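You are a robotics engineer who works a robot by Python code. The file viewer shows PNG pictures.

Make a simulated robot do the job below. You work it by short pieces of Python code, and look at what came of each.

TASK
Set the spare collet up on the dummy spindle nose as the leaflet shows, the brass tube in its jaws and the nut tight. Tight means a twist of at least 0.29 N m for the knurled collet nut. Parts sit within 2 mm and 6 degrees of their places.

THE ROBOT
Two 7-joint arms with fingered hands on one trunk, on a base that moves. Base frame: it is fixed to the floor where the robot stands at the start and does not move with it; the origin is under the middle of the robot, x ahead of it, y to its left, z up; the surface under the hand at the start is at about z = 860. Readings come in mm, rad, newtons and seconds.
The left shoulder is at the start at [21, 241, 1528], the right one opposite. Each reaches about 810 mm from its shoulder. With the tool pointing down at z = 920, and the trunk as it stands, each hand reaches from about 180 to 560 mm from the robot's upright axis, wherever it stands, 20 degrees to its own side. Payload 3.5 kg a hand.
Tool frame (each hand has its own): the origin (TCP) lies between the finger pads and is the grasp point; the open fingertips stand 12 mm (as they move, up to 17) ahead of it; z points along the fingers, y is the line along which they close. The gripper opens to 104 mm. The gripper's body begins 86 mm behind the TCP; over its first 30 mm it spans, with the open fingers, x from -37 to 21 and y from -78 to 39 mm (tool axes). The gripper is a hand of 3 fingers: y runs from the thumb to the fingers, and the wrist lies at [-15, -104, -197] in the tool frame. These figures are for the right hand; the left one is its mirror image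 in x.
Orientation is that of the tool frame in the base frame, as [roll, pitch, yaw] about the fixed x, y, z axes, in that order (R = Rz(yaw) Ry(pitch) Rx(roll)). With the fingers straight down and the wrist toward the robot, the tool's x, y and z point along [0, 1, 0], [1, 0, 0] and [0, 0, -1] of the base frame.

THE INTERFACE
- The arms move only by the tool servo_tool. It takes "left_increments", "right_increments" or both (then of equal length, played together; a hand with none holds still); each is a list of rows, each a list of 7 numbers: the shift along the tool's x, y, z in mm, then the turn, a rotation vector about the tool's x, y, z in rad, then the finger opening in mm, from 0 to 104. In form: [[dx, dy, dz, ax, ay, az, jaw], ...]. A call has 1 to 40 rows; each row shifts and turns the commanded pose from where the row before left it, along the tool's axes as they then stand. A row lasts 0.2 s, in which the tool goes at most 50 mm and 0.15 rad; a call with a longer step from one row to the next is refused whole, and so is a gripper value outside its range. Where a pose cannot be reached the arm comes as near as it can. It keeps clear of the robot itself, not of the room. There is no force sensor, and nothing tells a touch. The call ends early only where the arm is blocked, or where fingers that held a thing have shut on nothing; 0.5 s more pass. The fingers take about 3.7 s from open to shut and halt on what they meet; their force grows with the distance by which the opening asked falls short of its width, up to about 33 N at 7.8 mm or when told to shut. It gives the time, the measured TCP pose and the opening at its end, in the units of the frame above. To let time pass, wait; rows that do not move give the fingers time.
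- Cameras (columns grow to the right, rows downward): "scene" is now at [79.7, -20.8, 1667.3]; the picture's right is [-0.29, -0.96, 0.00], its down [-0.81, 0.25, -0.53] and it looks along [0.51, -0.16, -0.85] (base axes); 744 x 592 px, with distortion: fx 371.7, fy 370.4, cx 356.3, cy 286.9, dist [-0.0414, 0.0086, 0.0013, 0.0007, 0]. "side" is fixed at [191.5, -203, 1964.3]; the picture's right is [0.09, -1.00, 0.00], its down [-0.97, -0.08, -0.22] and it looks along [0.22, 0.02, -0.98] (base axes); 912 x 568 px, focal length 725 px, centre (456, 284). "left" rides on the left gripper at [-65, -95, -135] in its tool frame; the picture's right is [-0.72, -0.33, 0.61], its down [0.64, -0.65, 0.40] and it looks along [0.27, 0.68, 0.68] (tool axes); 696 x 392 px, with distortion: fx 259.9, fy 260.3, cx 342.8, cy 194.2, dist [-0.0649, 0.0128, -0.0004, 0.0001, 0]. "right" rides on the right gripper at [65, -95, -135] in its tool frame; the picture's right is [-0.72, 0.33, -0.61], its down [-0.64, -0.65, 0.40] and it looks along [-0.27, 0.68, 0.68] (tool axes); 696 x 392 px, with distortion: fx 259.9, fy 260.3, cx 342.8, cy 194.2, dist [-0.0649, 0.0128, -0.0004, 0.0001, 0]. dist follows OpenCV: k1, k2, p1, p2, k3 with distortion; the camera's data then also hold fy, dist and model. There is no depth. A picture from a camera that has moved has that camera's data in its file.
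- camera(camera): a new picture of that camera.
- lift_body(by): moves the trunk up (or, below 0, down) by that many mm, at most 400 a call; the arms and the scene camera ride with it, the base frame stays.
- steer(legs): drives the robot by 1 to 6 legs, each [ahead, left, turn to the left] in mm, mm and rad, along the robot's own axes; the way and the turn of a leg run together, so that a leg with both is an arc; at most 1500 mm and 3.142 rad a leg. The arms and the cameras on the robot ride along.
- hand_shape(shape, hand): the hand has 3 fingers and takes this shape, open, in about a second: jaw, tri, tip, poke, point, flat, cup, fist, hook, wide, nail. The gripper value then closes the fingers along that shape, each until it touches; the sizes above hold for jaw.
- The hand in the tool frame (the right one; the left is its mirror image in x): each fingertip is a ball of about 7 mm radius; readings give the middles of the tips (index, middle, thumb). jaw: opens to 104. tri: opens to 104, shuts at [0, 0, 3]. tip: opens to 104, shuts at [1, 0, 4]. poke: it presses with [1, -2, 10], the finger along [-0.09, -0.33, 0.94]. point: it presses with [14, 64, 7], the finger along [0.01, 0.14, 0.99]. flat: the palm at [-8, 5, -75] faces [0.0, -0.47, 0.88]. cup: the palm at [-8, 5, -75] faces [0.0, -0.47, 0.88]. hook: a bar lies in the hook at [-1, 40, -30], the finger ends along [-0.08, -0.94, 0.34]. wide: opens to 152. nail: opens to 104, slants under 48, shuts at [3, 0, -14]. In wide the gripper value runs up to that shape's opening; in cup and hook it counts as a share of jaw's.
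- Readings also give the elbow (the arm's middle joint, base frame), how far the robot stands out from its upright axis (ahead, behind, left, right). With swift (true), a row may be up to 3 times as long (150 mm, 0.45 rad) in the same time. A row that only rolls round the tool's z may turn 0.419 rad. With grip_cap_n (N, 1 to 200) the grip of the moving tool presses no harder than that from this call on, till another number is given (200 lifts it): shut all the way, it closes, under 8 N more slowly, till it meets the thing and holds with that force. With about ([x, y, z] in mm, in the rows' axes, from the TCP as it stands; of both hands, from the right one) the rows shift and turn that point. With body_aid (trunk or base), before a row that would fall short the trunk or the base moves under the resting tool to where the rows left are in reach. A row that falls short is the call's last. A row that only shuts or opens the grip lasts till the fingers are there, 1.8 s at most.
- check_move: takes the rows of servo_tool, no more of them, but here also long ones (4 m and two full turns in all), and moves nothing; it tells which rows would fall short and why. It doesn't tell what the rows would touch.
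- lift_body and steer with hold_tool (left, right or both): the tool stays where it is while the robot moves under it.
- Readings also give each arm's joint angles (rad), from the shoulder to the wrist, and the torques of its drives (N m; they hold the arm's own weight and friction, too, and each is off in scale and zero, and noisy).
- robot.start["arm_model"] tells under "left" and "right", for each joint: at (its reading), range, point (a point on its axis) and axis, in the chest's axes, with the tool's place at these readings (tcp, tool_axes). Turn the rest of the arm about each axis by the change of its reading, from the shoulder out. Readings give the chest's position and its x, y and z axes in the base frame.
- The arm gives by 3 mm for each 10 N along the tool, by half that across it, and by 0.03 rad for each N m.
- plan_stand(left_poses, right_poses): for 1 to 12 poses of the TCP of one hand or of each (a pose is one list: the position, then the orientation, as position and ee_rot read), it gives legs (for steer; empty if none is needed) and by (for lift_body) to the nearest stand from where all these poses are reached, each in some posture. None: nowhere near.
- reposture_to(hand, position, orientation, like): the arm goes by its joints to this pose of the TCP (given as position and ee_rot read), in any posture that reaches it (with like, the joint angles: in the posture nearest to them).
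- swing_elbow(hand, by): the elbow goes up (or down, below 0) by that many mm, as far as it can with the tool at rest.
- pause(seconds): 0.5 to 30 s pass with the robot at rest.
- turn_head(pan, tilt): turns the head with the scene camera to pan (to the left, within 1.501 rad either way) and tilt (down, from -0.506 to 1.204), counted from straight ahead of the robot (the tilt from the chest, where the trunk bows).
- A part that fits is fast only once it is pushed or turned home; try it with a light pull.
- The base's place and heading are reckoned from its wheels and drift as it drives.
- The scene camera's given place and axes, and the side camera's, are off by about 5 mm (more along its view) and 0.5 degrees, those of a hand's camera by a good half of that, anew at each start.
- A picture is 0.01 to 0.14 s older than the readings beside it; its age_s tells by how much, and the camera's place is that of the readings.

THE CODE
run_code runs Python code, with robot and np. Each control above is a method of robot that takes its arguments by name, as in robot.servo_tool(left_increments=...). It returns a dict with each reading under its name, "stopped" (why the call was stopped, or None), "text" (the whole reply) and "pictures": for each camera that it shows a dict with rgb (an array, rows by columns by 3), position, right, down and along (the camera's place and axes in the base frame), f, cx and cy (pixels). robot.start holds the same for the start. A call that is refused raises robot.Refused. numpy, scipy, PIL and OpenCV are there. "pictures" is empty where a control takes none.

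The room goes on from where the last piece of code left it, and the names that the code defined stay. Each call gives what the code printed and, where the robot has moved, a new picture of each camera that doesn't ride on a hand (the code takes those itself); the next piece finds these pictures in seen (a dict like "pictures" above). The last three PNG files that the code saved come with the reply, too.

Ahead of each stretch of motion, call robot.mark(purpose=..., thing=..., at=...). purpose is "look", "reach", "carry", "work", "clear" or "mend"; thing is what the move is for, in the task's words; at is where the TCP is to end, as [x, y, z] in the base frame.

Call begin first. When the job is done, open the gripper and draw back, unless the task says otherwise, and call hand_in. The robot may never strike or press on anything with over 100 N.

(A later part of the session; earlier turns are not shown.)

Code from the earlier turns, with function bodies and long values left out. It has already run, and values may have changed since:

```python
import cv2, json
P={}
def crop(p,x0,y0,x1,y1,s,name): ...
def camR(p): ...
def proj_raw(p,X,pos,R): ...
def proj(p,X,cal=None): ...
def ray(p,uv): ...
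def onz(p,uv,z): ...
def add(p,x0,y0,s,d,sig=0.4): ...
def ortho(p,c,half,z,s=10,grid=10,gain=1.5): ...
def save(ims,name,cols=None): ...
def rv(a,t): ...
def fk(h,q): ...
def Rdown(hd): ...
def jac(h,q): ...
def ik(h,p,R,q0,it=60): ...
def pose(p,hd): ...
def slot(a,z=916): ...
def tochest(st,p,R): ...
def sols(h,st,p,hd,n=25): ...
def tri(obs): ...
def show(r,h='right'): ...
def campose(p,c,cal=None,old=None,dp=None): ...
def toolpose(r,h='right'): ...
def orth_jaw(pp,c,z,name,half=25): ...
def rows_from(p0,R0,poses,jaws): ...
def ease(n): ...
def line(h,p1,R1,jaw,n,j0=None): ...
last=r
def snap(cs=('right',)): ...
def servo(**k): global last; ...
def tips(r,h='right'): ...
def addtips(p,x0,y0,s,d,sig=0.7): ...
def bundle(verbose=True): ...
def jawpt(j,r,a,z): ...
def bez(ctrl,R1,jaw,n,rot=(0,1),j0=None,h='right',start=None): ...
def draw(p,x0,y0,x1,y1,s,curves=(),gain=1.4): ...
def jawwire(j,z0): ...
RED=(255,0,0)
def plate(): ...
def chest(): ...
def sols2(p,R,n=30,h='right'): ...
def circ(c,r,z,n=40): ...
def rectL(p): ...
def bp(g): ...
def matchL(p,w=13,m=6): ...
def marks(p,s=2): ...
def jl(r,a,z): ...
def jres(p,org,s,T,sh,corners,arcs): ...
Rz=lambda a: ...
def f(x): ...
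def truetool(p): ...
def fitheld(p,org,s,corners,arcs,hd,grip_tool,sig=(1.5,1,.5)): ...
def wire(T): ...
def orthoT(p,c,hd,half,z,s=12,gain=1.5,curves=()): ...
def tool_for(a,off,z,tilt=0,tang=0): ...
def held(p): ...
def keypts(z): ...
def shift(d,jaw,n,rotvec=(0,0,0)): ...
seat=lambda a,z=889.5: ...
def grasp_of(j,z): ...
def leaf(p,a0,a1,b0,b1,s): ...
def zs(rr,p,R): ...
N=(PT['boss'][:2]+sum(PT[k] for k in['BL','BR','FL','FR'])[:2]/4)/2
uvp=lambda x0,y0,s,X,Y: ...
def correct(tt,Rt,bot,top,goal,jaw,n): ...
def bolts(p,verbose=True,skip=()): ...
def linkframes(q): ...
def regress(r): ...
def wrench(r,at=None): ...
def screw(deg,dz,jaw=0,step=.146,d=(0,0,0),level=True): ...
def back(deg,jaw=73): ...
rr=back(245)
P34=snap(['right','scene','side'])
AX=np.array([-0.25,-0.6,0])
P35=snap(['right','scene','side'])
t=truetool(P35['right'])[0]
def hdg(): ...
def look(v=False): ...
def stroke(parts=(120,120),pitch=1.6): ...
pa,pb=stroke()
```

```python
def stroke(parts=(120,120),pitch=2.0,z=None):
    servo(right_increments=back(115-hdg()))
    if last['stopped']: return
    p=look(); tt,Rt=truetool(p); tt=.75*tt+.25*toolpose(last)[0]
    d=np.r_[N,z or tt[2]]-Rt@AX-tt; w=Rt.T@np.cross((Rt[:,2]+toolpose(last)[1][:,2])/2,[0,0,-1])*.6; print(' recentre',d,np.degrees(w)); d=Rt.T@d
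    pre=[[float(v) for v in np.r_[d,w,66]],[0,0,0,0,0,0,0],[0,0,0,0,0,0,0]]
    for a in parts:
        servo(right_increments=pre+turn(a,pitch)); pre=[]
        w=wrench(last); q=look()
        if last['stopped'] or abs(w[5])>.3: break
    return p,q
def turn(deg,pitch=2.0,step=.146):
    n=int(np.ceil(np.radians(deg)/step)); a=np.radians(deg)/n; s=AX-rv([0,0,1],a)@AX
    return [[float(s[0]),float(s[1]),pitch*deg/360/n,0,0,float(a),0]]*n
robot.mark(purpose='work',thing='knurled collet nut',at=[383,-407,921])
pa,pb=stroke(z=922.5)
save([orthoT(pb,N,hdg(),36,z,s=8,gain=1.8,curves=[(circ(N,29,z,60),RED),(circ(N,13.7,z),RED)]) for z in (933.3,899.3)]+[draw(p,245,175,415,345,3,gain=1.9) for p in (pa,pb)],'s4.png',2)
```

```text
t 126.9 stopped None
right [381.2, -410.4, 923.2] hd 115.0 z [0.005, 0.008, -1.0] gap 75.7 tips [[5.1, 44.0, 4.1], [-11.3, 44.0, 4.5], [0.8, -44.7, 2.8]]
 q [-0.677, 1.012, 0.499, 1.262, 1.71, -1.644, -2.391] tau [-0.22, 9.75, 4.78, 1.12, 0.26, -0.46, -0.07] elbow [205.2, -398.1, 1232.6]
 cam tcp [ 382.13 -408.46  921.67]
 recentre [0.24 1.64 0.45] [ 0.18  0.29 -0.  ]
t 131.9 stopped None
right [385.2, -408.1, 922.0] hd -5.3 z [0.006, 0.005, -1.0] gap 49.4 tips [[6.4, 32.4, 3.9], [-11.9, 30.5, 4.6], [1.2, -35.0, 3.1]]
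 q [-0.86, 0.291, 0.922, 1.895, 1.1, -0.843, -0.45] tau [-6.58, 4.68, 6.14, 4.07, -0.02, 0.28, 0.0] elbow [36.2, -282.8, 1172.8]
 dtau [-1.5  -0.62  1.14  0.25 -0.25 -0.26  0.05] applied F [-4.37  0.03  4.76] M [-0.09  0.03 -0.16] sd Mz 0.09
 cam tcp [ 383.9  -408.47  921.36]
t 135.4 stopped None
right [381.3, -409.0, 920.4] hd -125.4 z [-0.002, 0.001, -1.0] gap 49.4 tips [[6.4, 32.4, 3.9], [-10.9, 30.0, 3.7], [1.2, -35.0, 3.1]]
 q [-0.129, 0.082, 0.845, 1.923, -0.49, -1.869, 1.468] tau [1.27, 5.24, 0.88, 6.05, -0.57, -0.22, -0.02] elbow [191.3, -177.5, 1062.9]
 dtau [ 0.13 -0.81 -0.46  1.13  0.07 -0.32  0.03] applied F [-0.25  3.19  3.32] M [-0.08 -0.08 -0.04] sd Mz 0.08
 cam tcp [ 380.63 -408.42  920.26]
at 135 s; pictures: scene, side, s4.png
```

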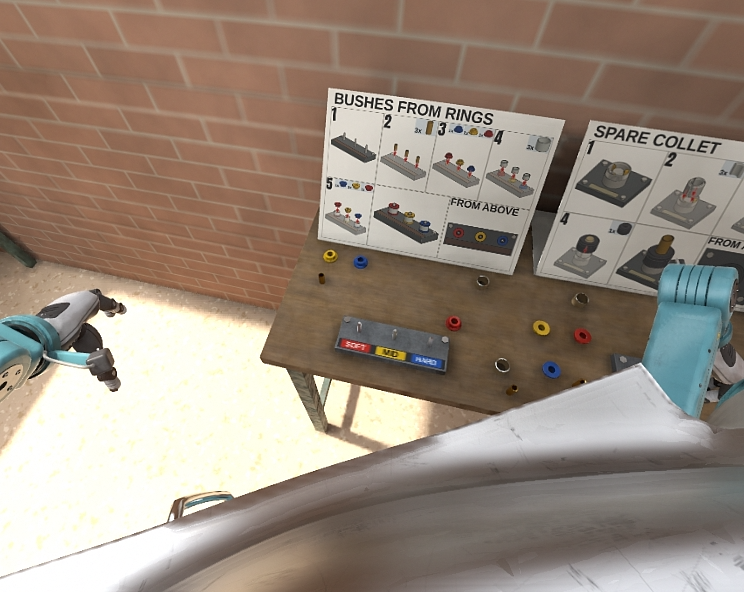

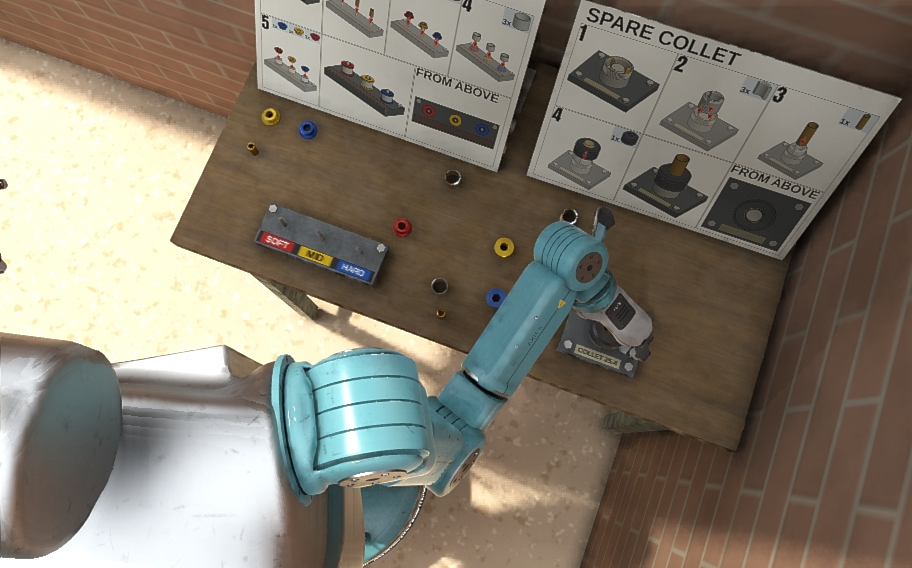

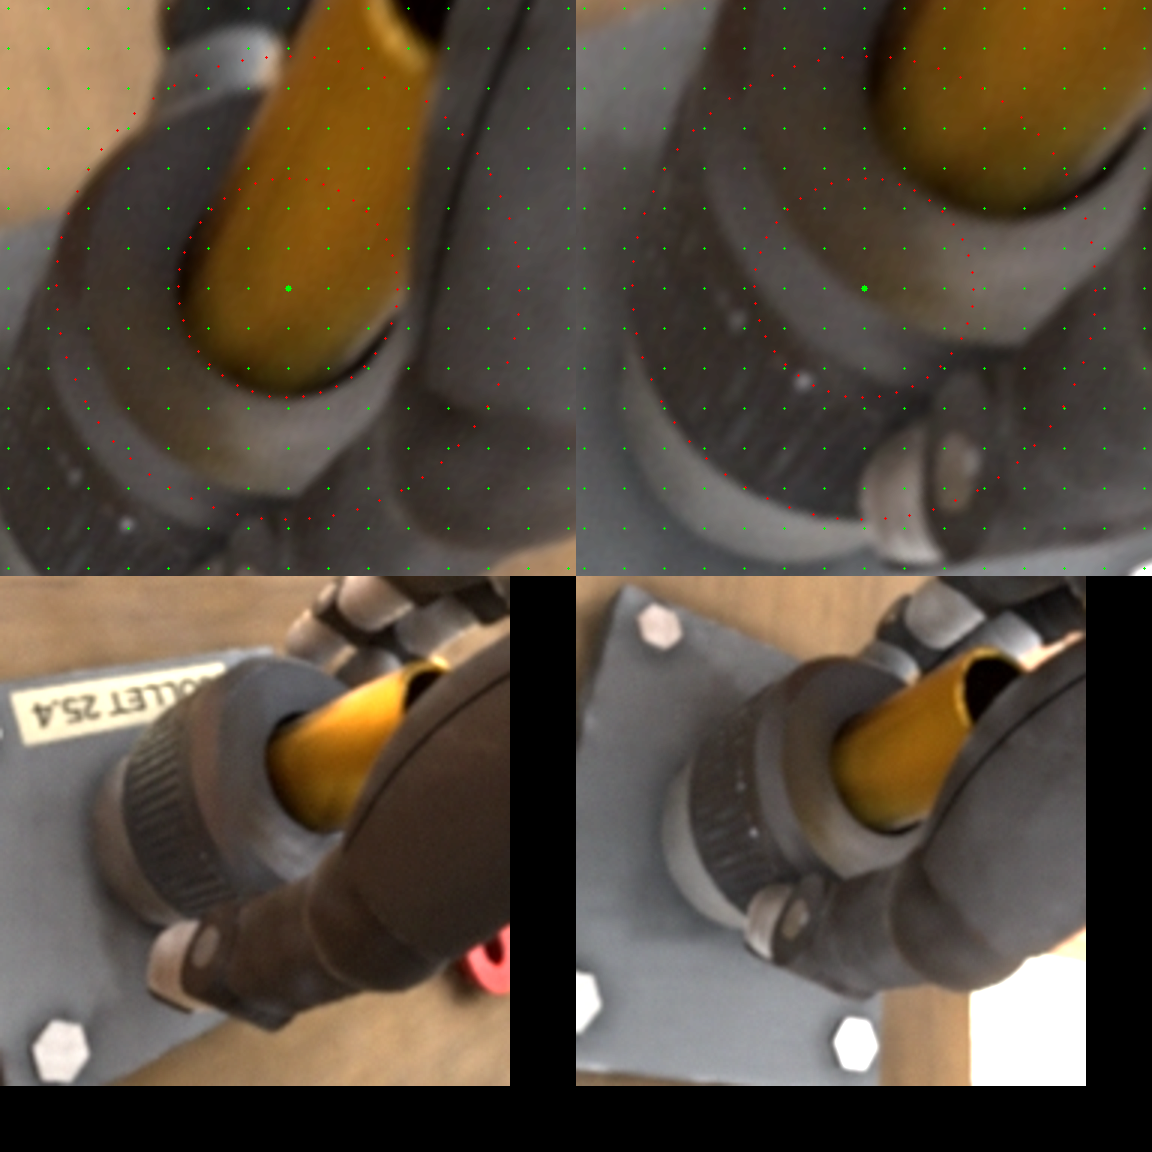

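```python
robot.mark(purpose='work',thing='knurled collet nut',at=[383,-407,920])
pa,pb=stroke(parts=(80,80,80),pitch=2.2,z=921.3)
save([orthoT(pb,N,hdg(),36,z,s=8,gain=1.8,curves=[(circ(N,29,z,60),RED),(circ(N,13.7,z),RED)]) for z in (932,898)]+[draw(p,245,175,415,345,3,gain=1.9) for p in (pa,pb)],'s5.png',2)
```

```text
t 140.6 stopped None
right [382.4, -409.1, 922.5] hd 115.6 z [0.005, 0.006, -1.0] gap 73.1 tips [[6.2, 42.6, 3.8], [-10.5, 42.7, 3.3], [-0.1, -44.7, 2.9]]
 q [-0.682, 1.018, 0.496, 1.271, 1.712, -1.641, -2.388] tau [-1.05, 9.73, 5.1, 1.5, 0.25, -0.51, -0.01] elbow [202.9, -398.3, 1235.5]
 cam tcp [ 382.38 -407.81  921.79]
 recentre [-0.25  0.82 -0.67] [0.11 0.2  0.  ]
t 144.6 stopped None
right [384.2, -408.2, 921.5] hd 35.4 z [-0.0, 0.001, -1.0] gap 49.7 tips [[5.4, 32.2, 3.6], [-11.1, 30.5, 4.1], [0.0, -34.5, 3.2]]
 q [-0.895, 0.552, 0.888, 1.614, 1.651, -1.077, -1.309] tau [-6.59, 5.96, 5.84, 2.46, 0.16, -0.35, 0.05] elbow [77.3, -342.1, 1201.8]
 dtau [-2.18 -0.52  0.42 -0.37 -0.38 -0.44  0.1 ] applied F [-4.16 -0.97  2.89] M [-0.08  0.03 -0.11] sd Mz 0.08
 cam tcp [ 383.1  -407.53  922.13]
t 147.0 stopped None
right [384.5, -407.7, 921.3] hd -43.9 z [0.005, 0.003, -1.0] gap 49.2 tips [[8.1, 31.4, 4.0], [-10.9, 31.8, 3.6], [-4.6, -34.9, 3.1]]
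 q [-0.572, 0.016, 0.976, 2.089, 0.356, -1.077, 0.26] tau [-6.9, 3.48, 5.51, 4.15, -1.08, -0.13, 0.13] elbow [63.7, -192.9, 1106.1]
 dtau [-3.45 -1.3   2.18 -0.89 -0.98 -0.76  0.18] applied F [-6.6  -1.03  2.45] M [-0.04 -0.08 -0.47] sd Mz 0.08
 cam tcp [ 383.67 -407.57  921.65]
at 147 s; pictures: scene, side, s5.png
```

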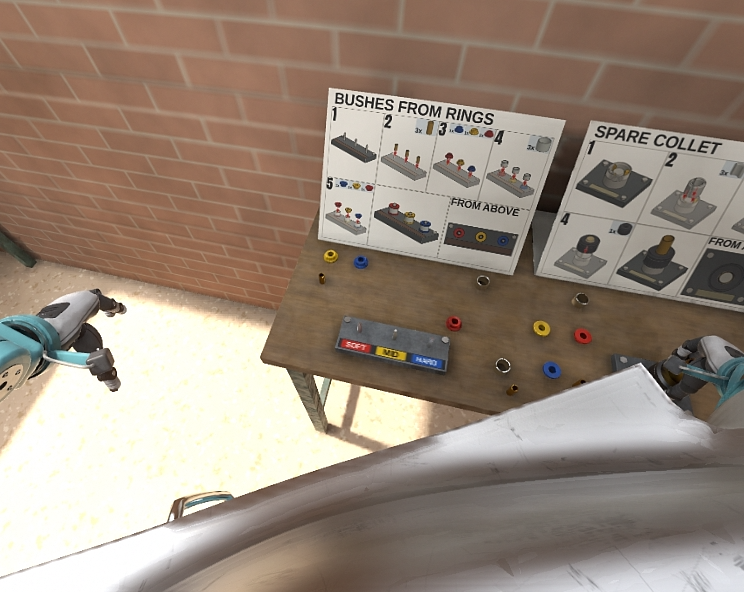

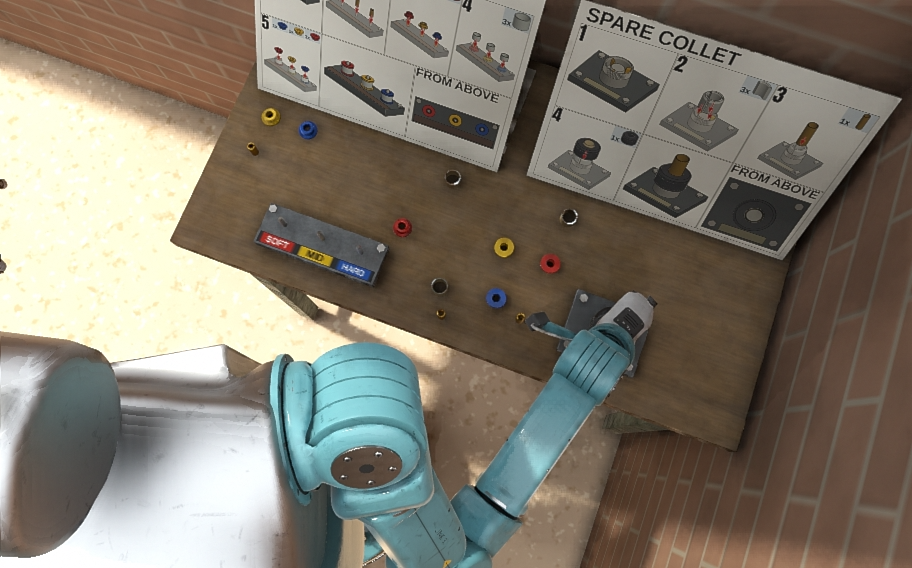

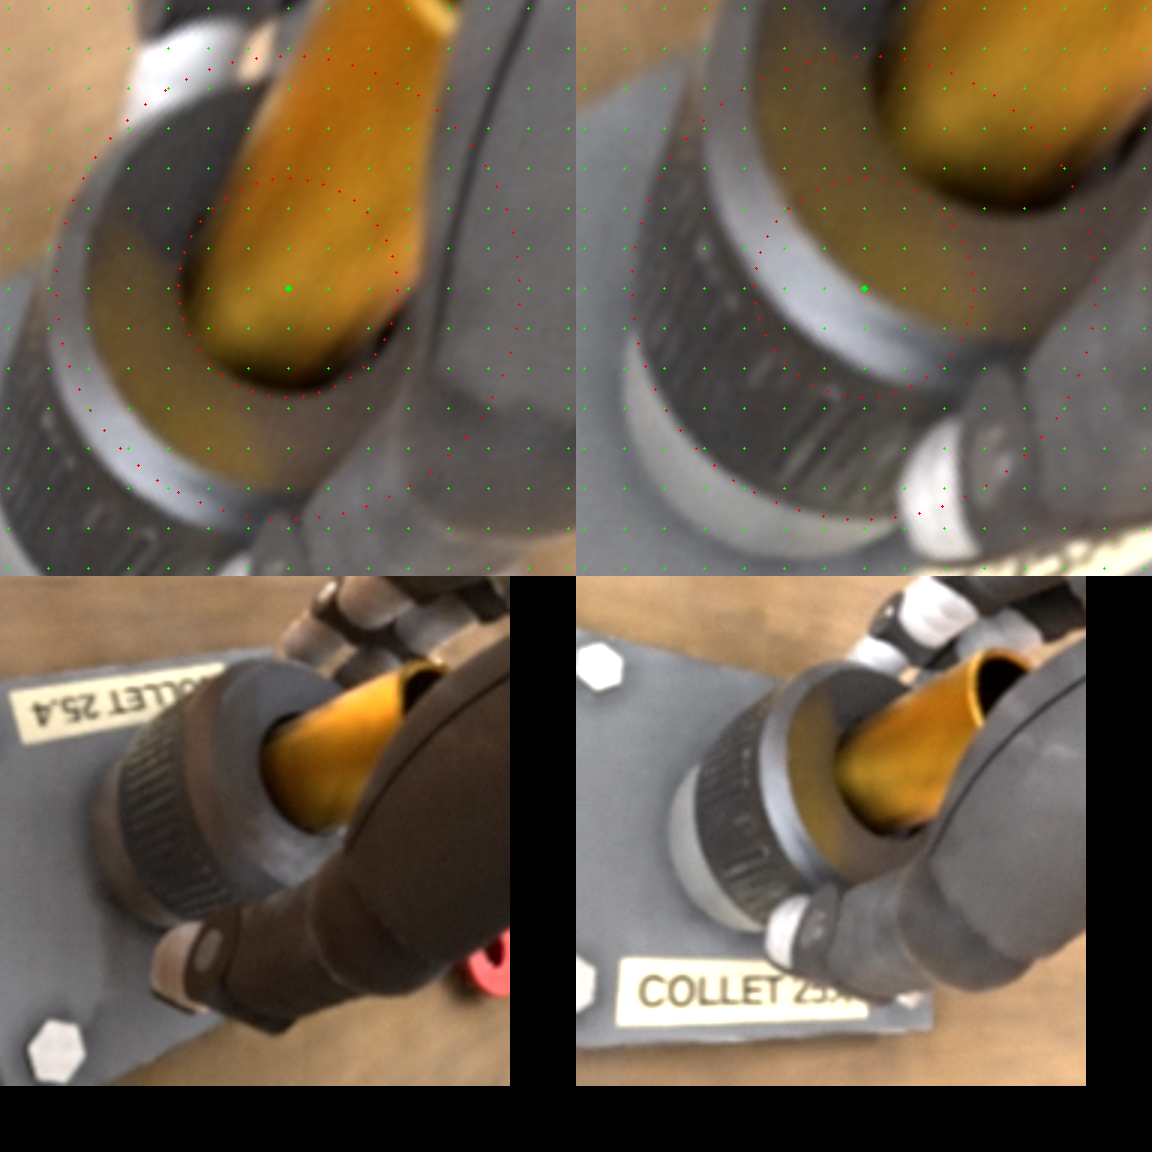

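```python
R=toolpose(last)[1]; d=R.T@[0.7,0.1,-0.5]/3
rr=[[r_[0]+d[0],r_[1]+d[1],r_[2]+d[2]]+r_[3:] for r_ in turn(8,step=.05)]
servo(right_increments=[[float(v) for v in r_] for r_ in rr],grip_cap_n=18); wrench(last); pc=look()
def unroll(p,a0=-260,a1=-100):
    A,Z=np.meshgrid(np.radians(np.arange(a0,a1,.1)),np.arange(936,893,-.2)); X=np.c_[N[0]+29*np.cos(A).ravel(),N[1]+29*np.sin(A).ravel(),Z.ravel()]
    uv=proj(p,X).astype(np.float32).reshape(*A.shape,2); return np.clip(cv2.remap(p['rgb'],uv[...,0],uv[...,1],cv2.INTER_CUBIC)*2.8,0,255).astype(np.uint8)
save([unroll(p,20,180) for p in (pb,pc)],'u.png',1)
save([draw(p,245,175,415,345,5,gain=1.9) for p in (pb,pc)],'s6.png',2)
```

```text
t 148.1 stopped None
right [385.4, -408.6, 922.3] hd -51.7 z [0.004, -0.002, -1.0] gap 48.6 tips [[7.4, 30.2, 3.5], [-10.9, 31.8, 3.6], [-2.0, -34.6, 3.0]]
 q [-0.513, -0.017, 0.972, 2.11, 0.215, -1.136, 0.386] tau [-6.05, 3.83, 6.2, 3.62, -1.49, -0.18, 0.29] elbow [75.1, -179.2, 1094.1]
 dtau [-3.1  -0.84  3.23 -1.56 -1.31 -0.79  0.34] applied F [-5.99 -3.44  0.65] M [ 0.05 -0.07 -0.67] sd Mz 0.08
 cam tcp [ 385.32 -407.53  920.83]
at 148 s; pictures: scene, side, u.png, s6.png
```

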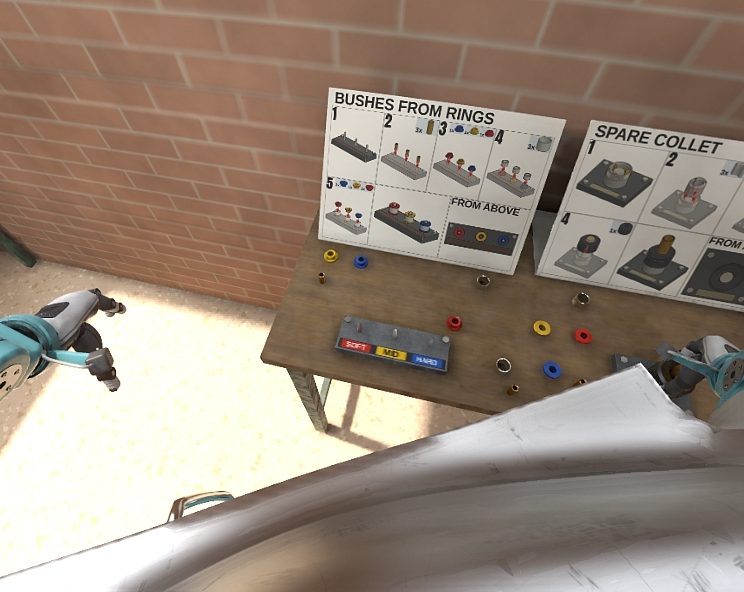

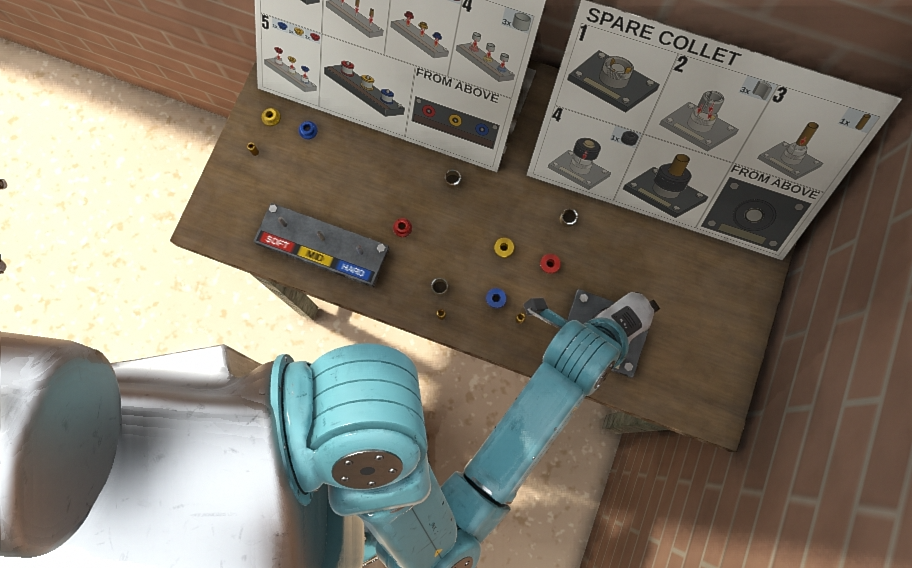

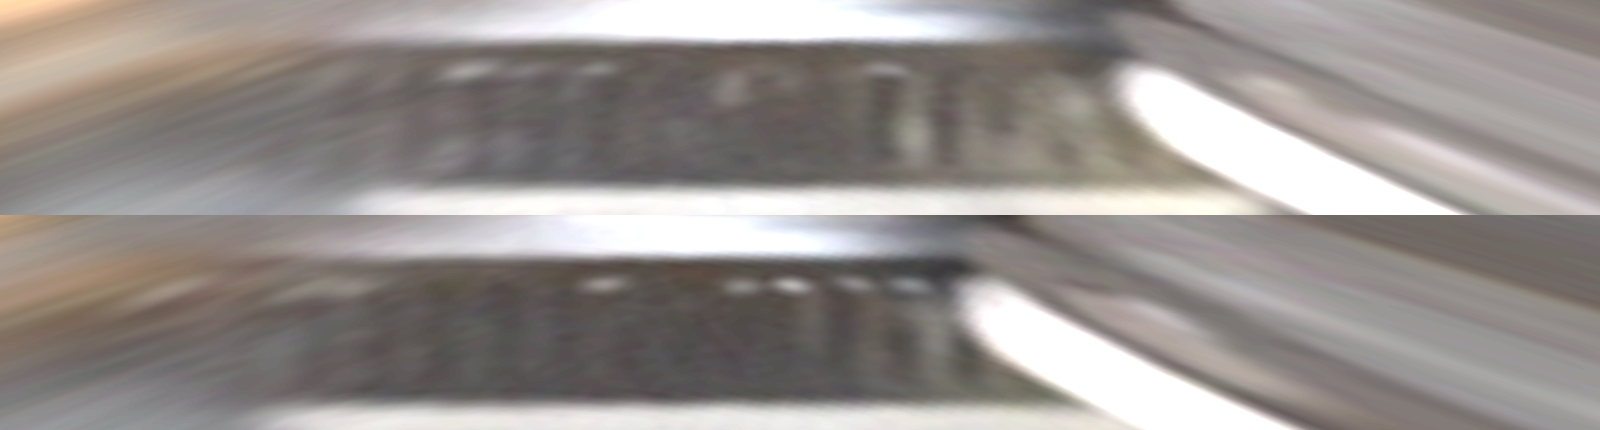

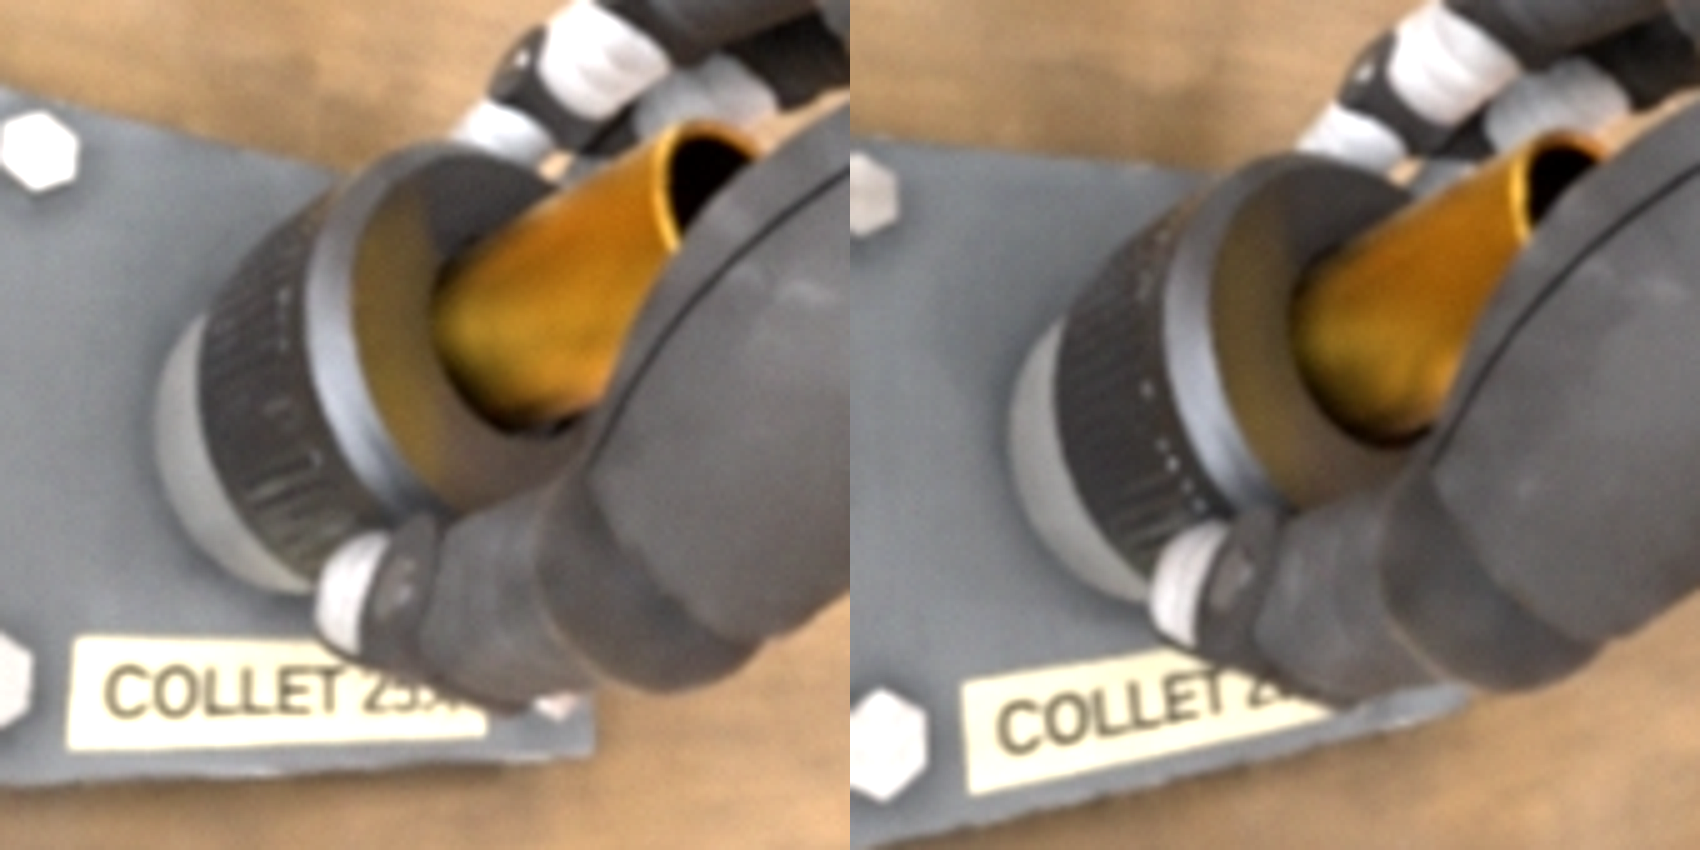

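```python
p,R=toolpose(last); e=np.array([390,-440,1050])
rr=[[0,0,0,0,0,0,78]]+bez([p+[0,0,75],p+[0,0,100],e],Rdown(-20),90,12,rot=(.45,1))
c=robot.check_move(right_increments=rr); print(c['text']); print(zs(rr,p,R).round().T)
if 'short' not in c['text']:
    robot.mark(purpose='clear',thing='knurled collet nut',at=e.tolist())
    servo(right_increments=rr); wrench(last)
    PF=snap(['right','scene','side']); bolts(PF['right']); print(truetool(PF['right'])[0])
    save([orthoT(p,N,0,36,z,s=7,gain=1.6,curves=[(circ(N,r1,z,60),RED),(circ(N,r2,z),RED)]) for z,r1,r2 in ((973,12.7,12.7),(932.6,26,13.7)) for p in PF.values()],'f1.png',3)
    crop(PF['right'],140,170,380,370,6,'f2.png')
    save([P['side']['rgb'][80:400,160:800],PF['side']['rgb'][80:400,160:800]],'f3.png',1)
```

```text
every row is in reach
right fingertips at the last pose, as now bent (base frame): [[418.0, -445.0, 1045.0], [414.0, -462.0, 1045.0], [354.0, -430.0, 1046.0]]
[[ 385.  385.  385.  385.  385.  386.  386.  386.  387.  388.  389.  389.  390.]
 [-409. -409. -409. -409. -409. -409. -410. -413. -418. -424. -431. -436. -440.]
 [ 922.  927.  936.  947.  960.  975.  991. 1006. 1020. 1032. 1041. 1047. 1050.]]
t 152.2 stopped None
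right [387.7, -440.9, 1049.6] hd -20.8 z [-0.003, 0.001, -1.0] gap 89.7 tips [[6.2, 51.4, 4.0], [-10.2, 52.0, 3.6], [-0.5, -53.3, 3.7]]
 q [-0.826, 0.325, 1.265, 2.155, 0.995, -1.248, -0.023] tau [-5.15, 6.4, 5.3, 3.63, -0.06, 0.49, 0.01] elbow [40.4, -293.7, 1173.7]
 dtau [-0.21  0.52  0.22  0.36 -0.11 -0.14  0.06] applied F [-0.91  0.59  1.53] M [-0.07  0.1  -0.14] sd Mz 0.08
FL 118 [-0.29  0.76] True; FR 116 [-0.18  0.99] True; BL 110 [-0.12  0.63] True; BR 112 [0.19 1.05] True; [ 387.18 -441.04 1048.54]
at 152 s; pictures: scene, side, f1.png, f2.png, f3.png
```

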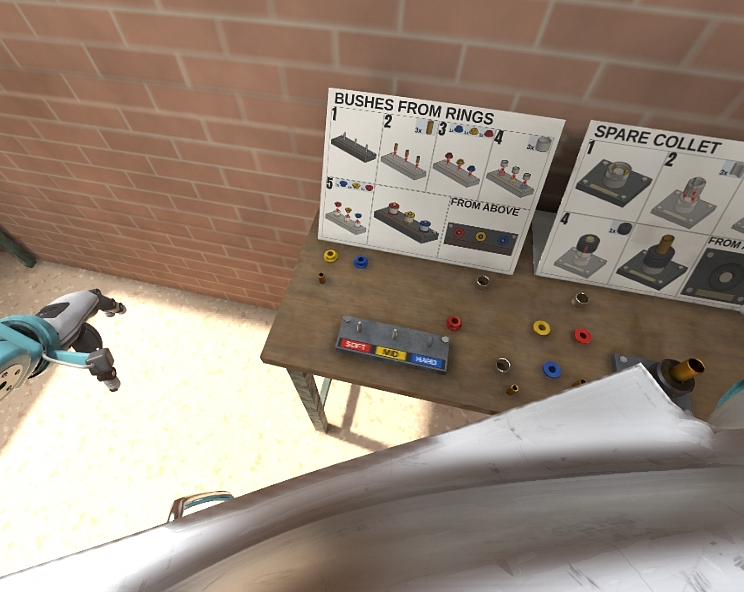

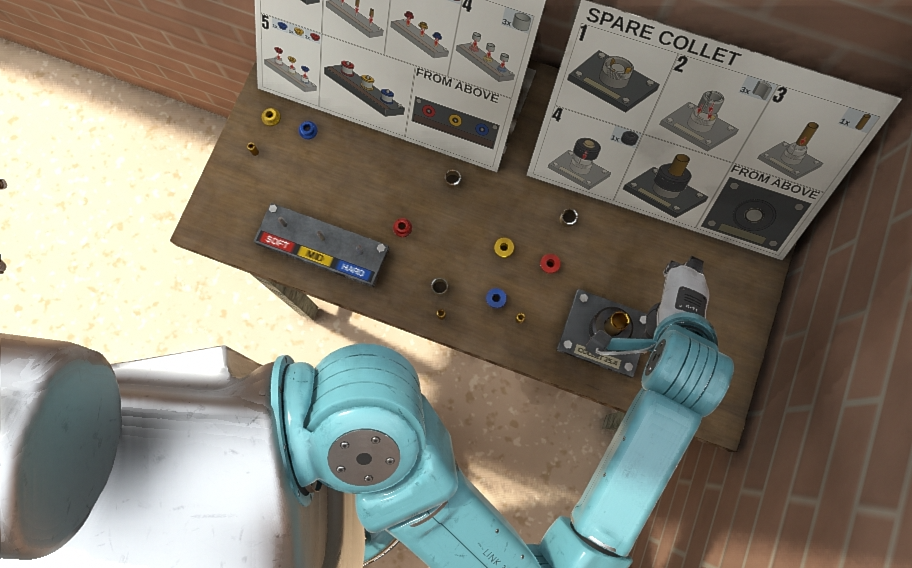

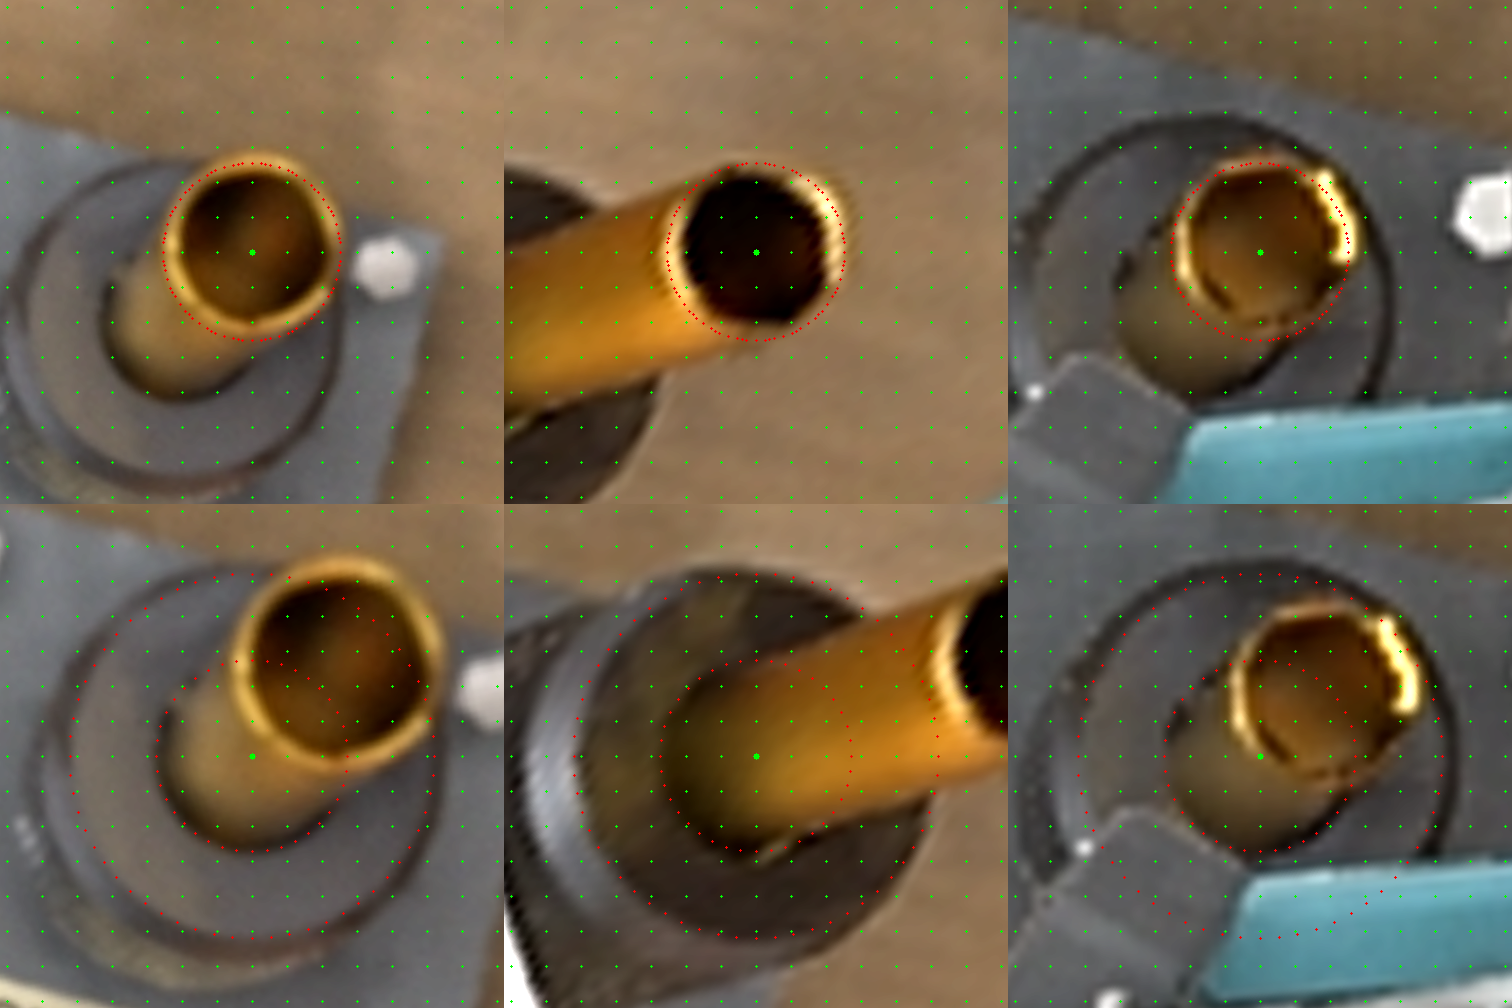

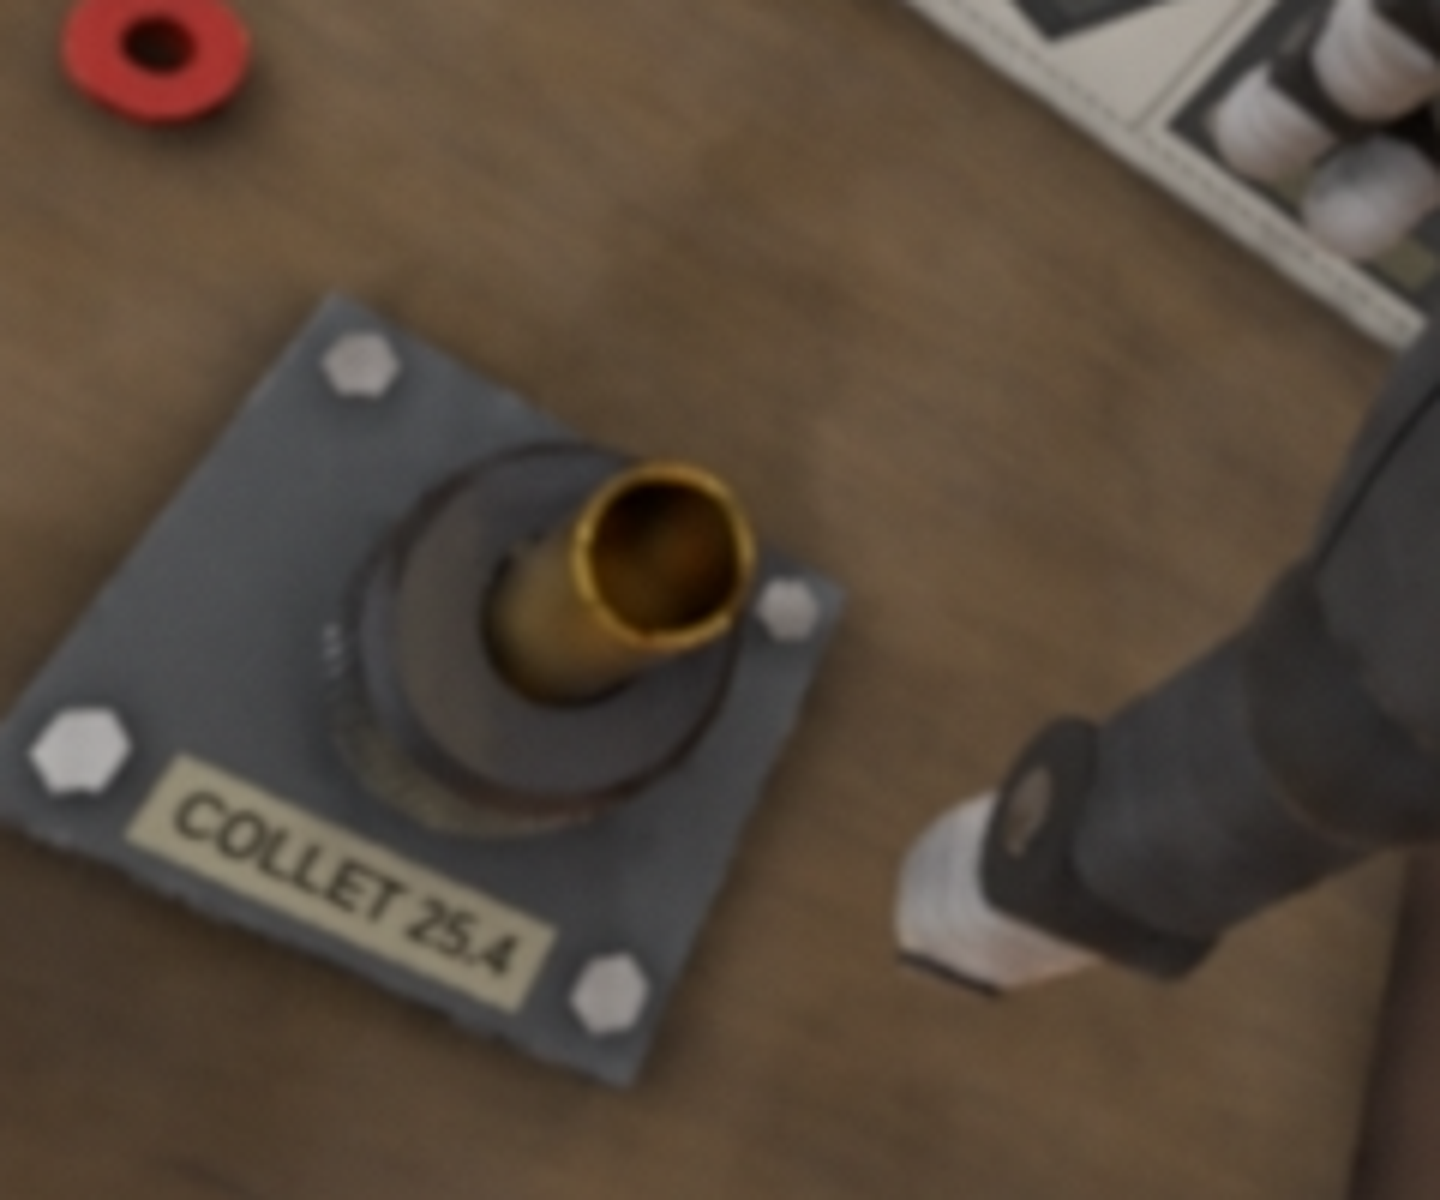

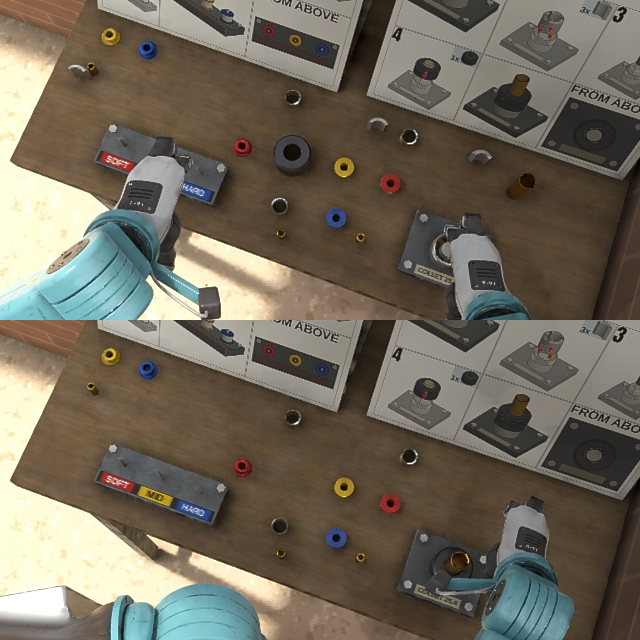

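Request:
hand_in()

```text
Handed in.
```

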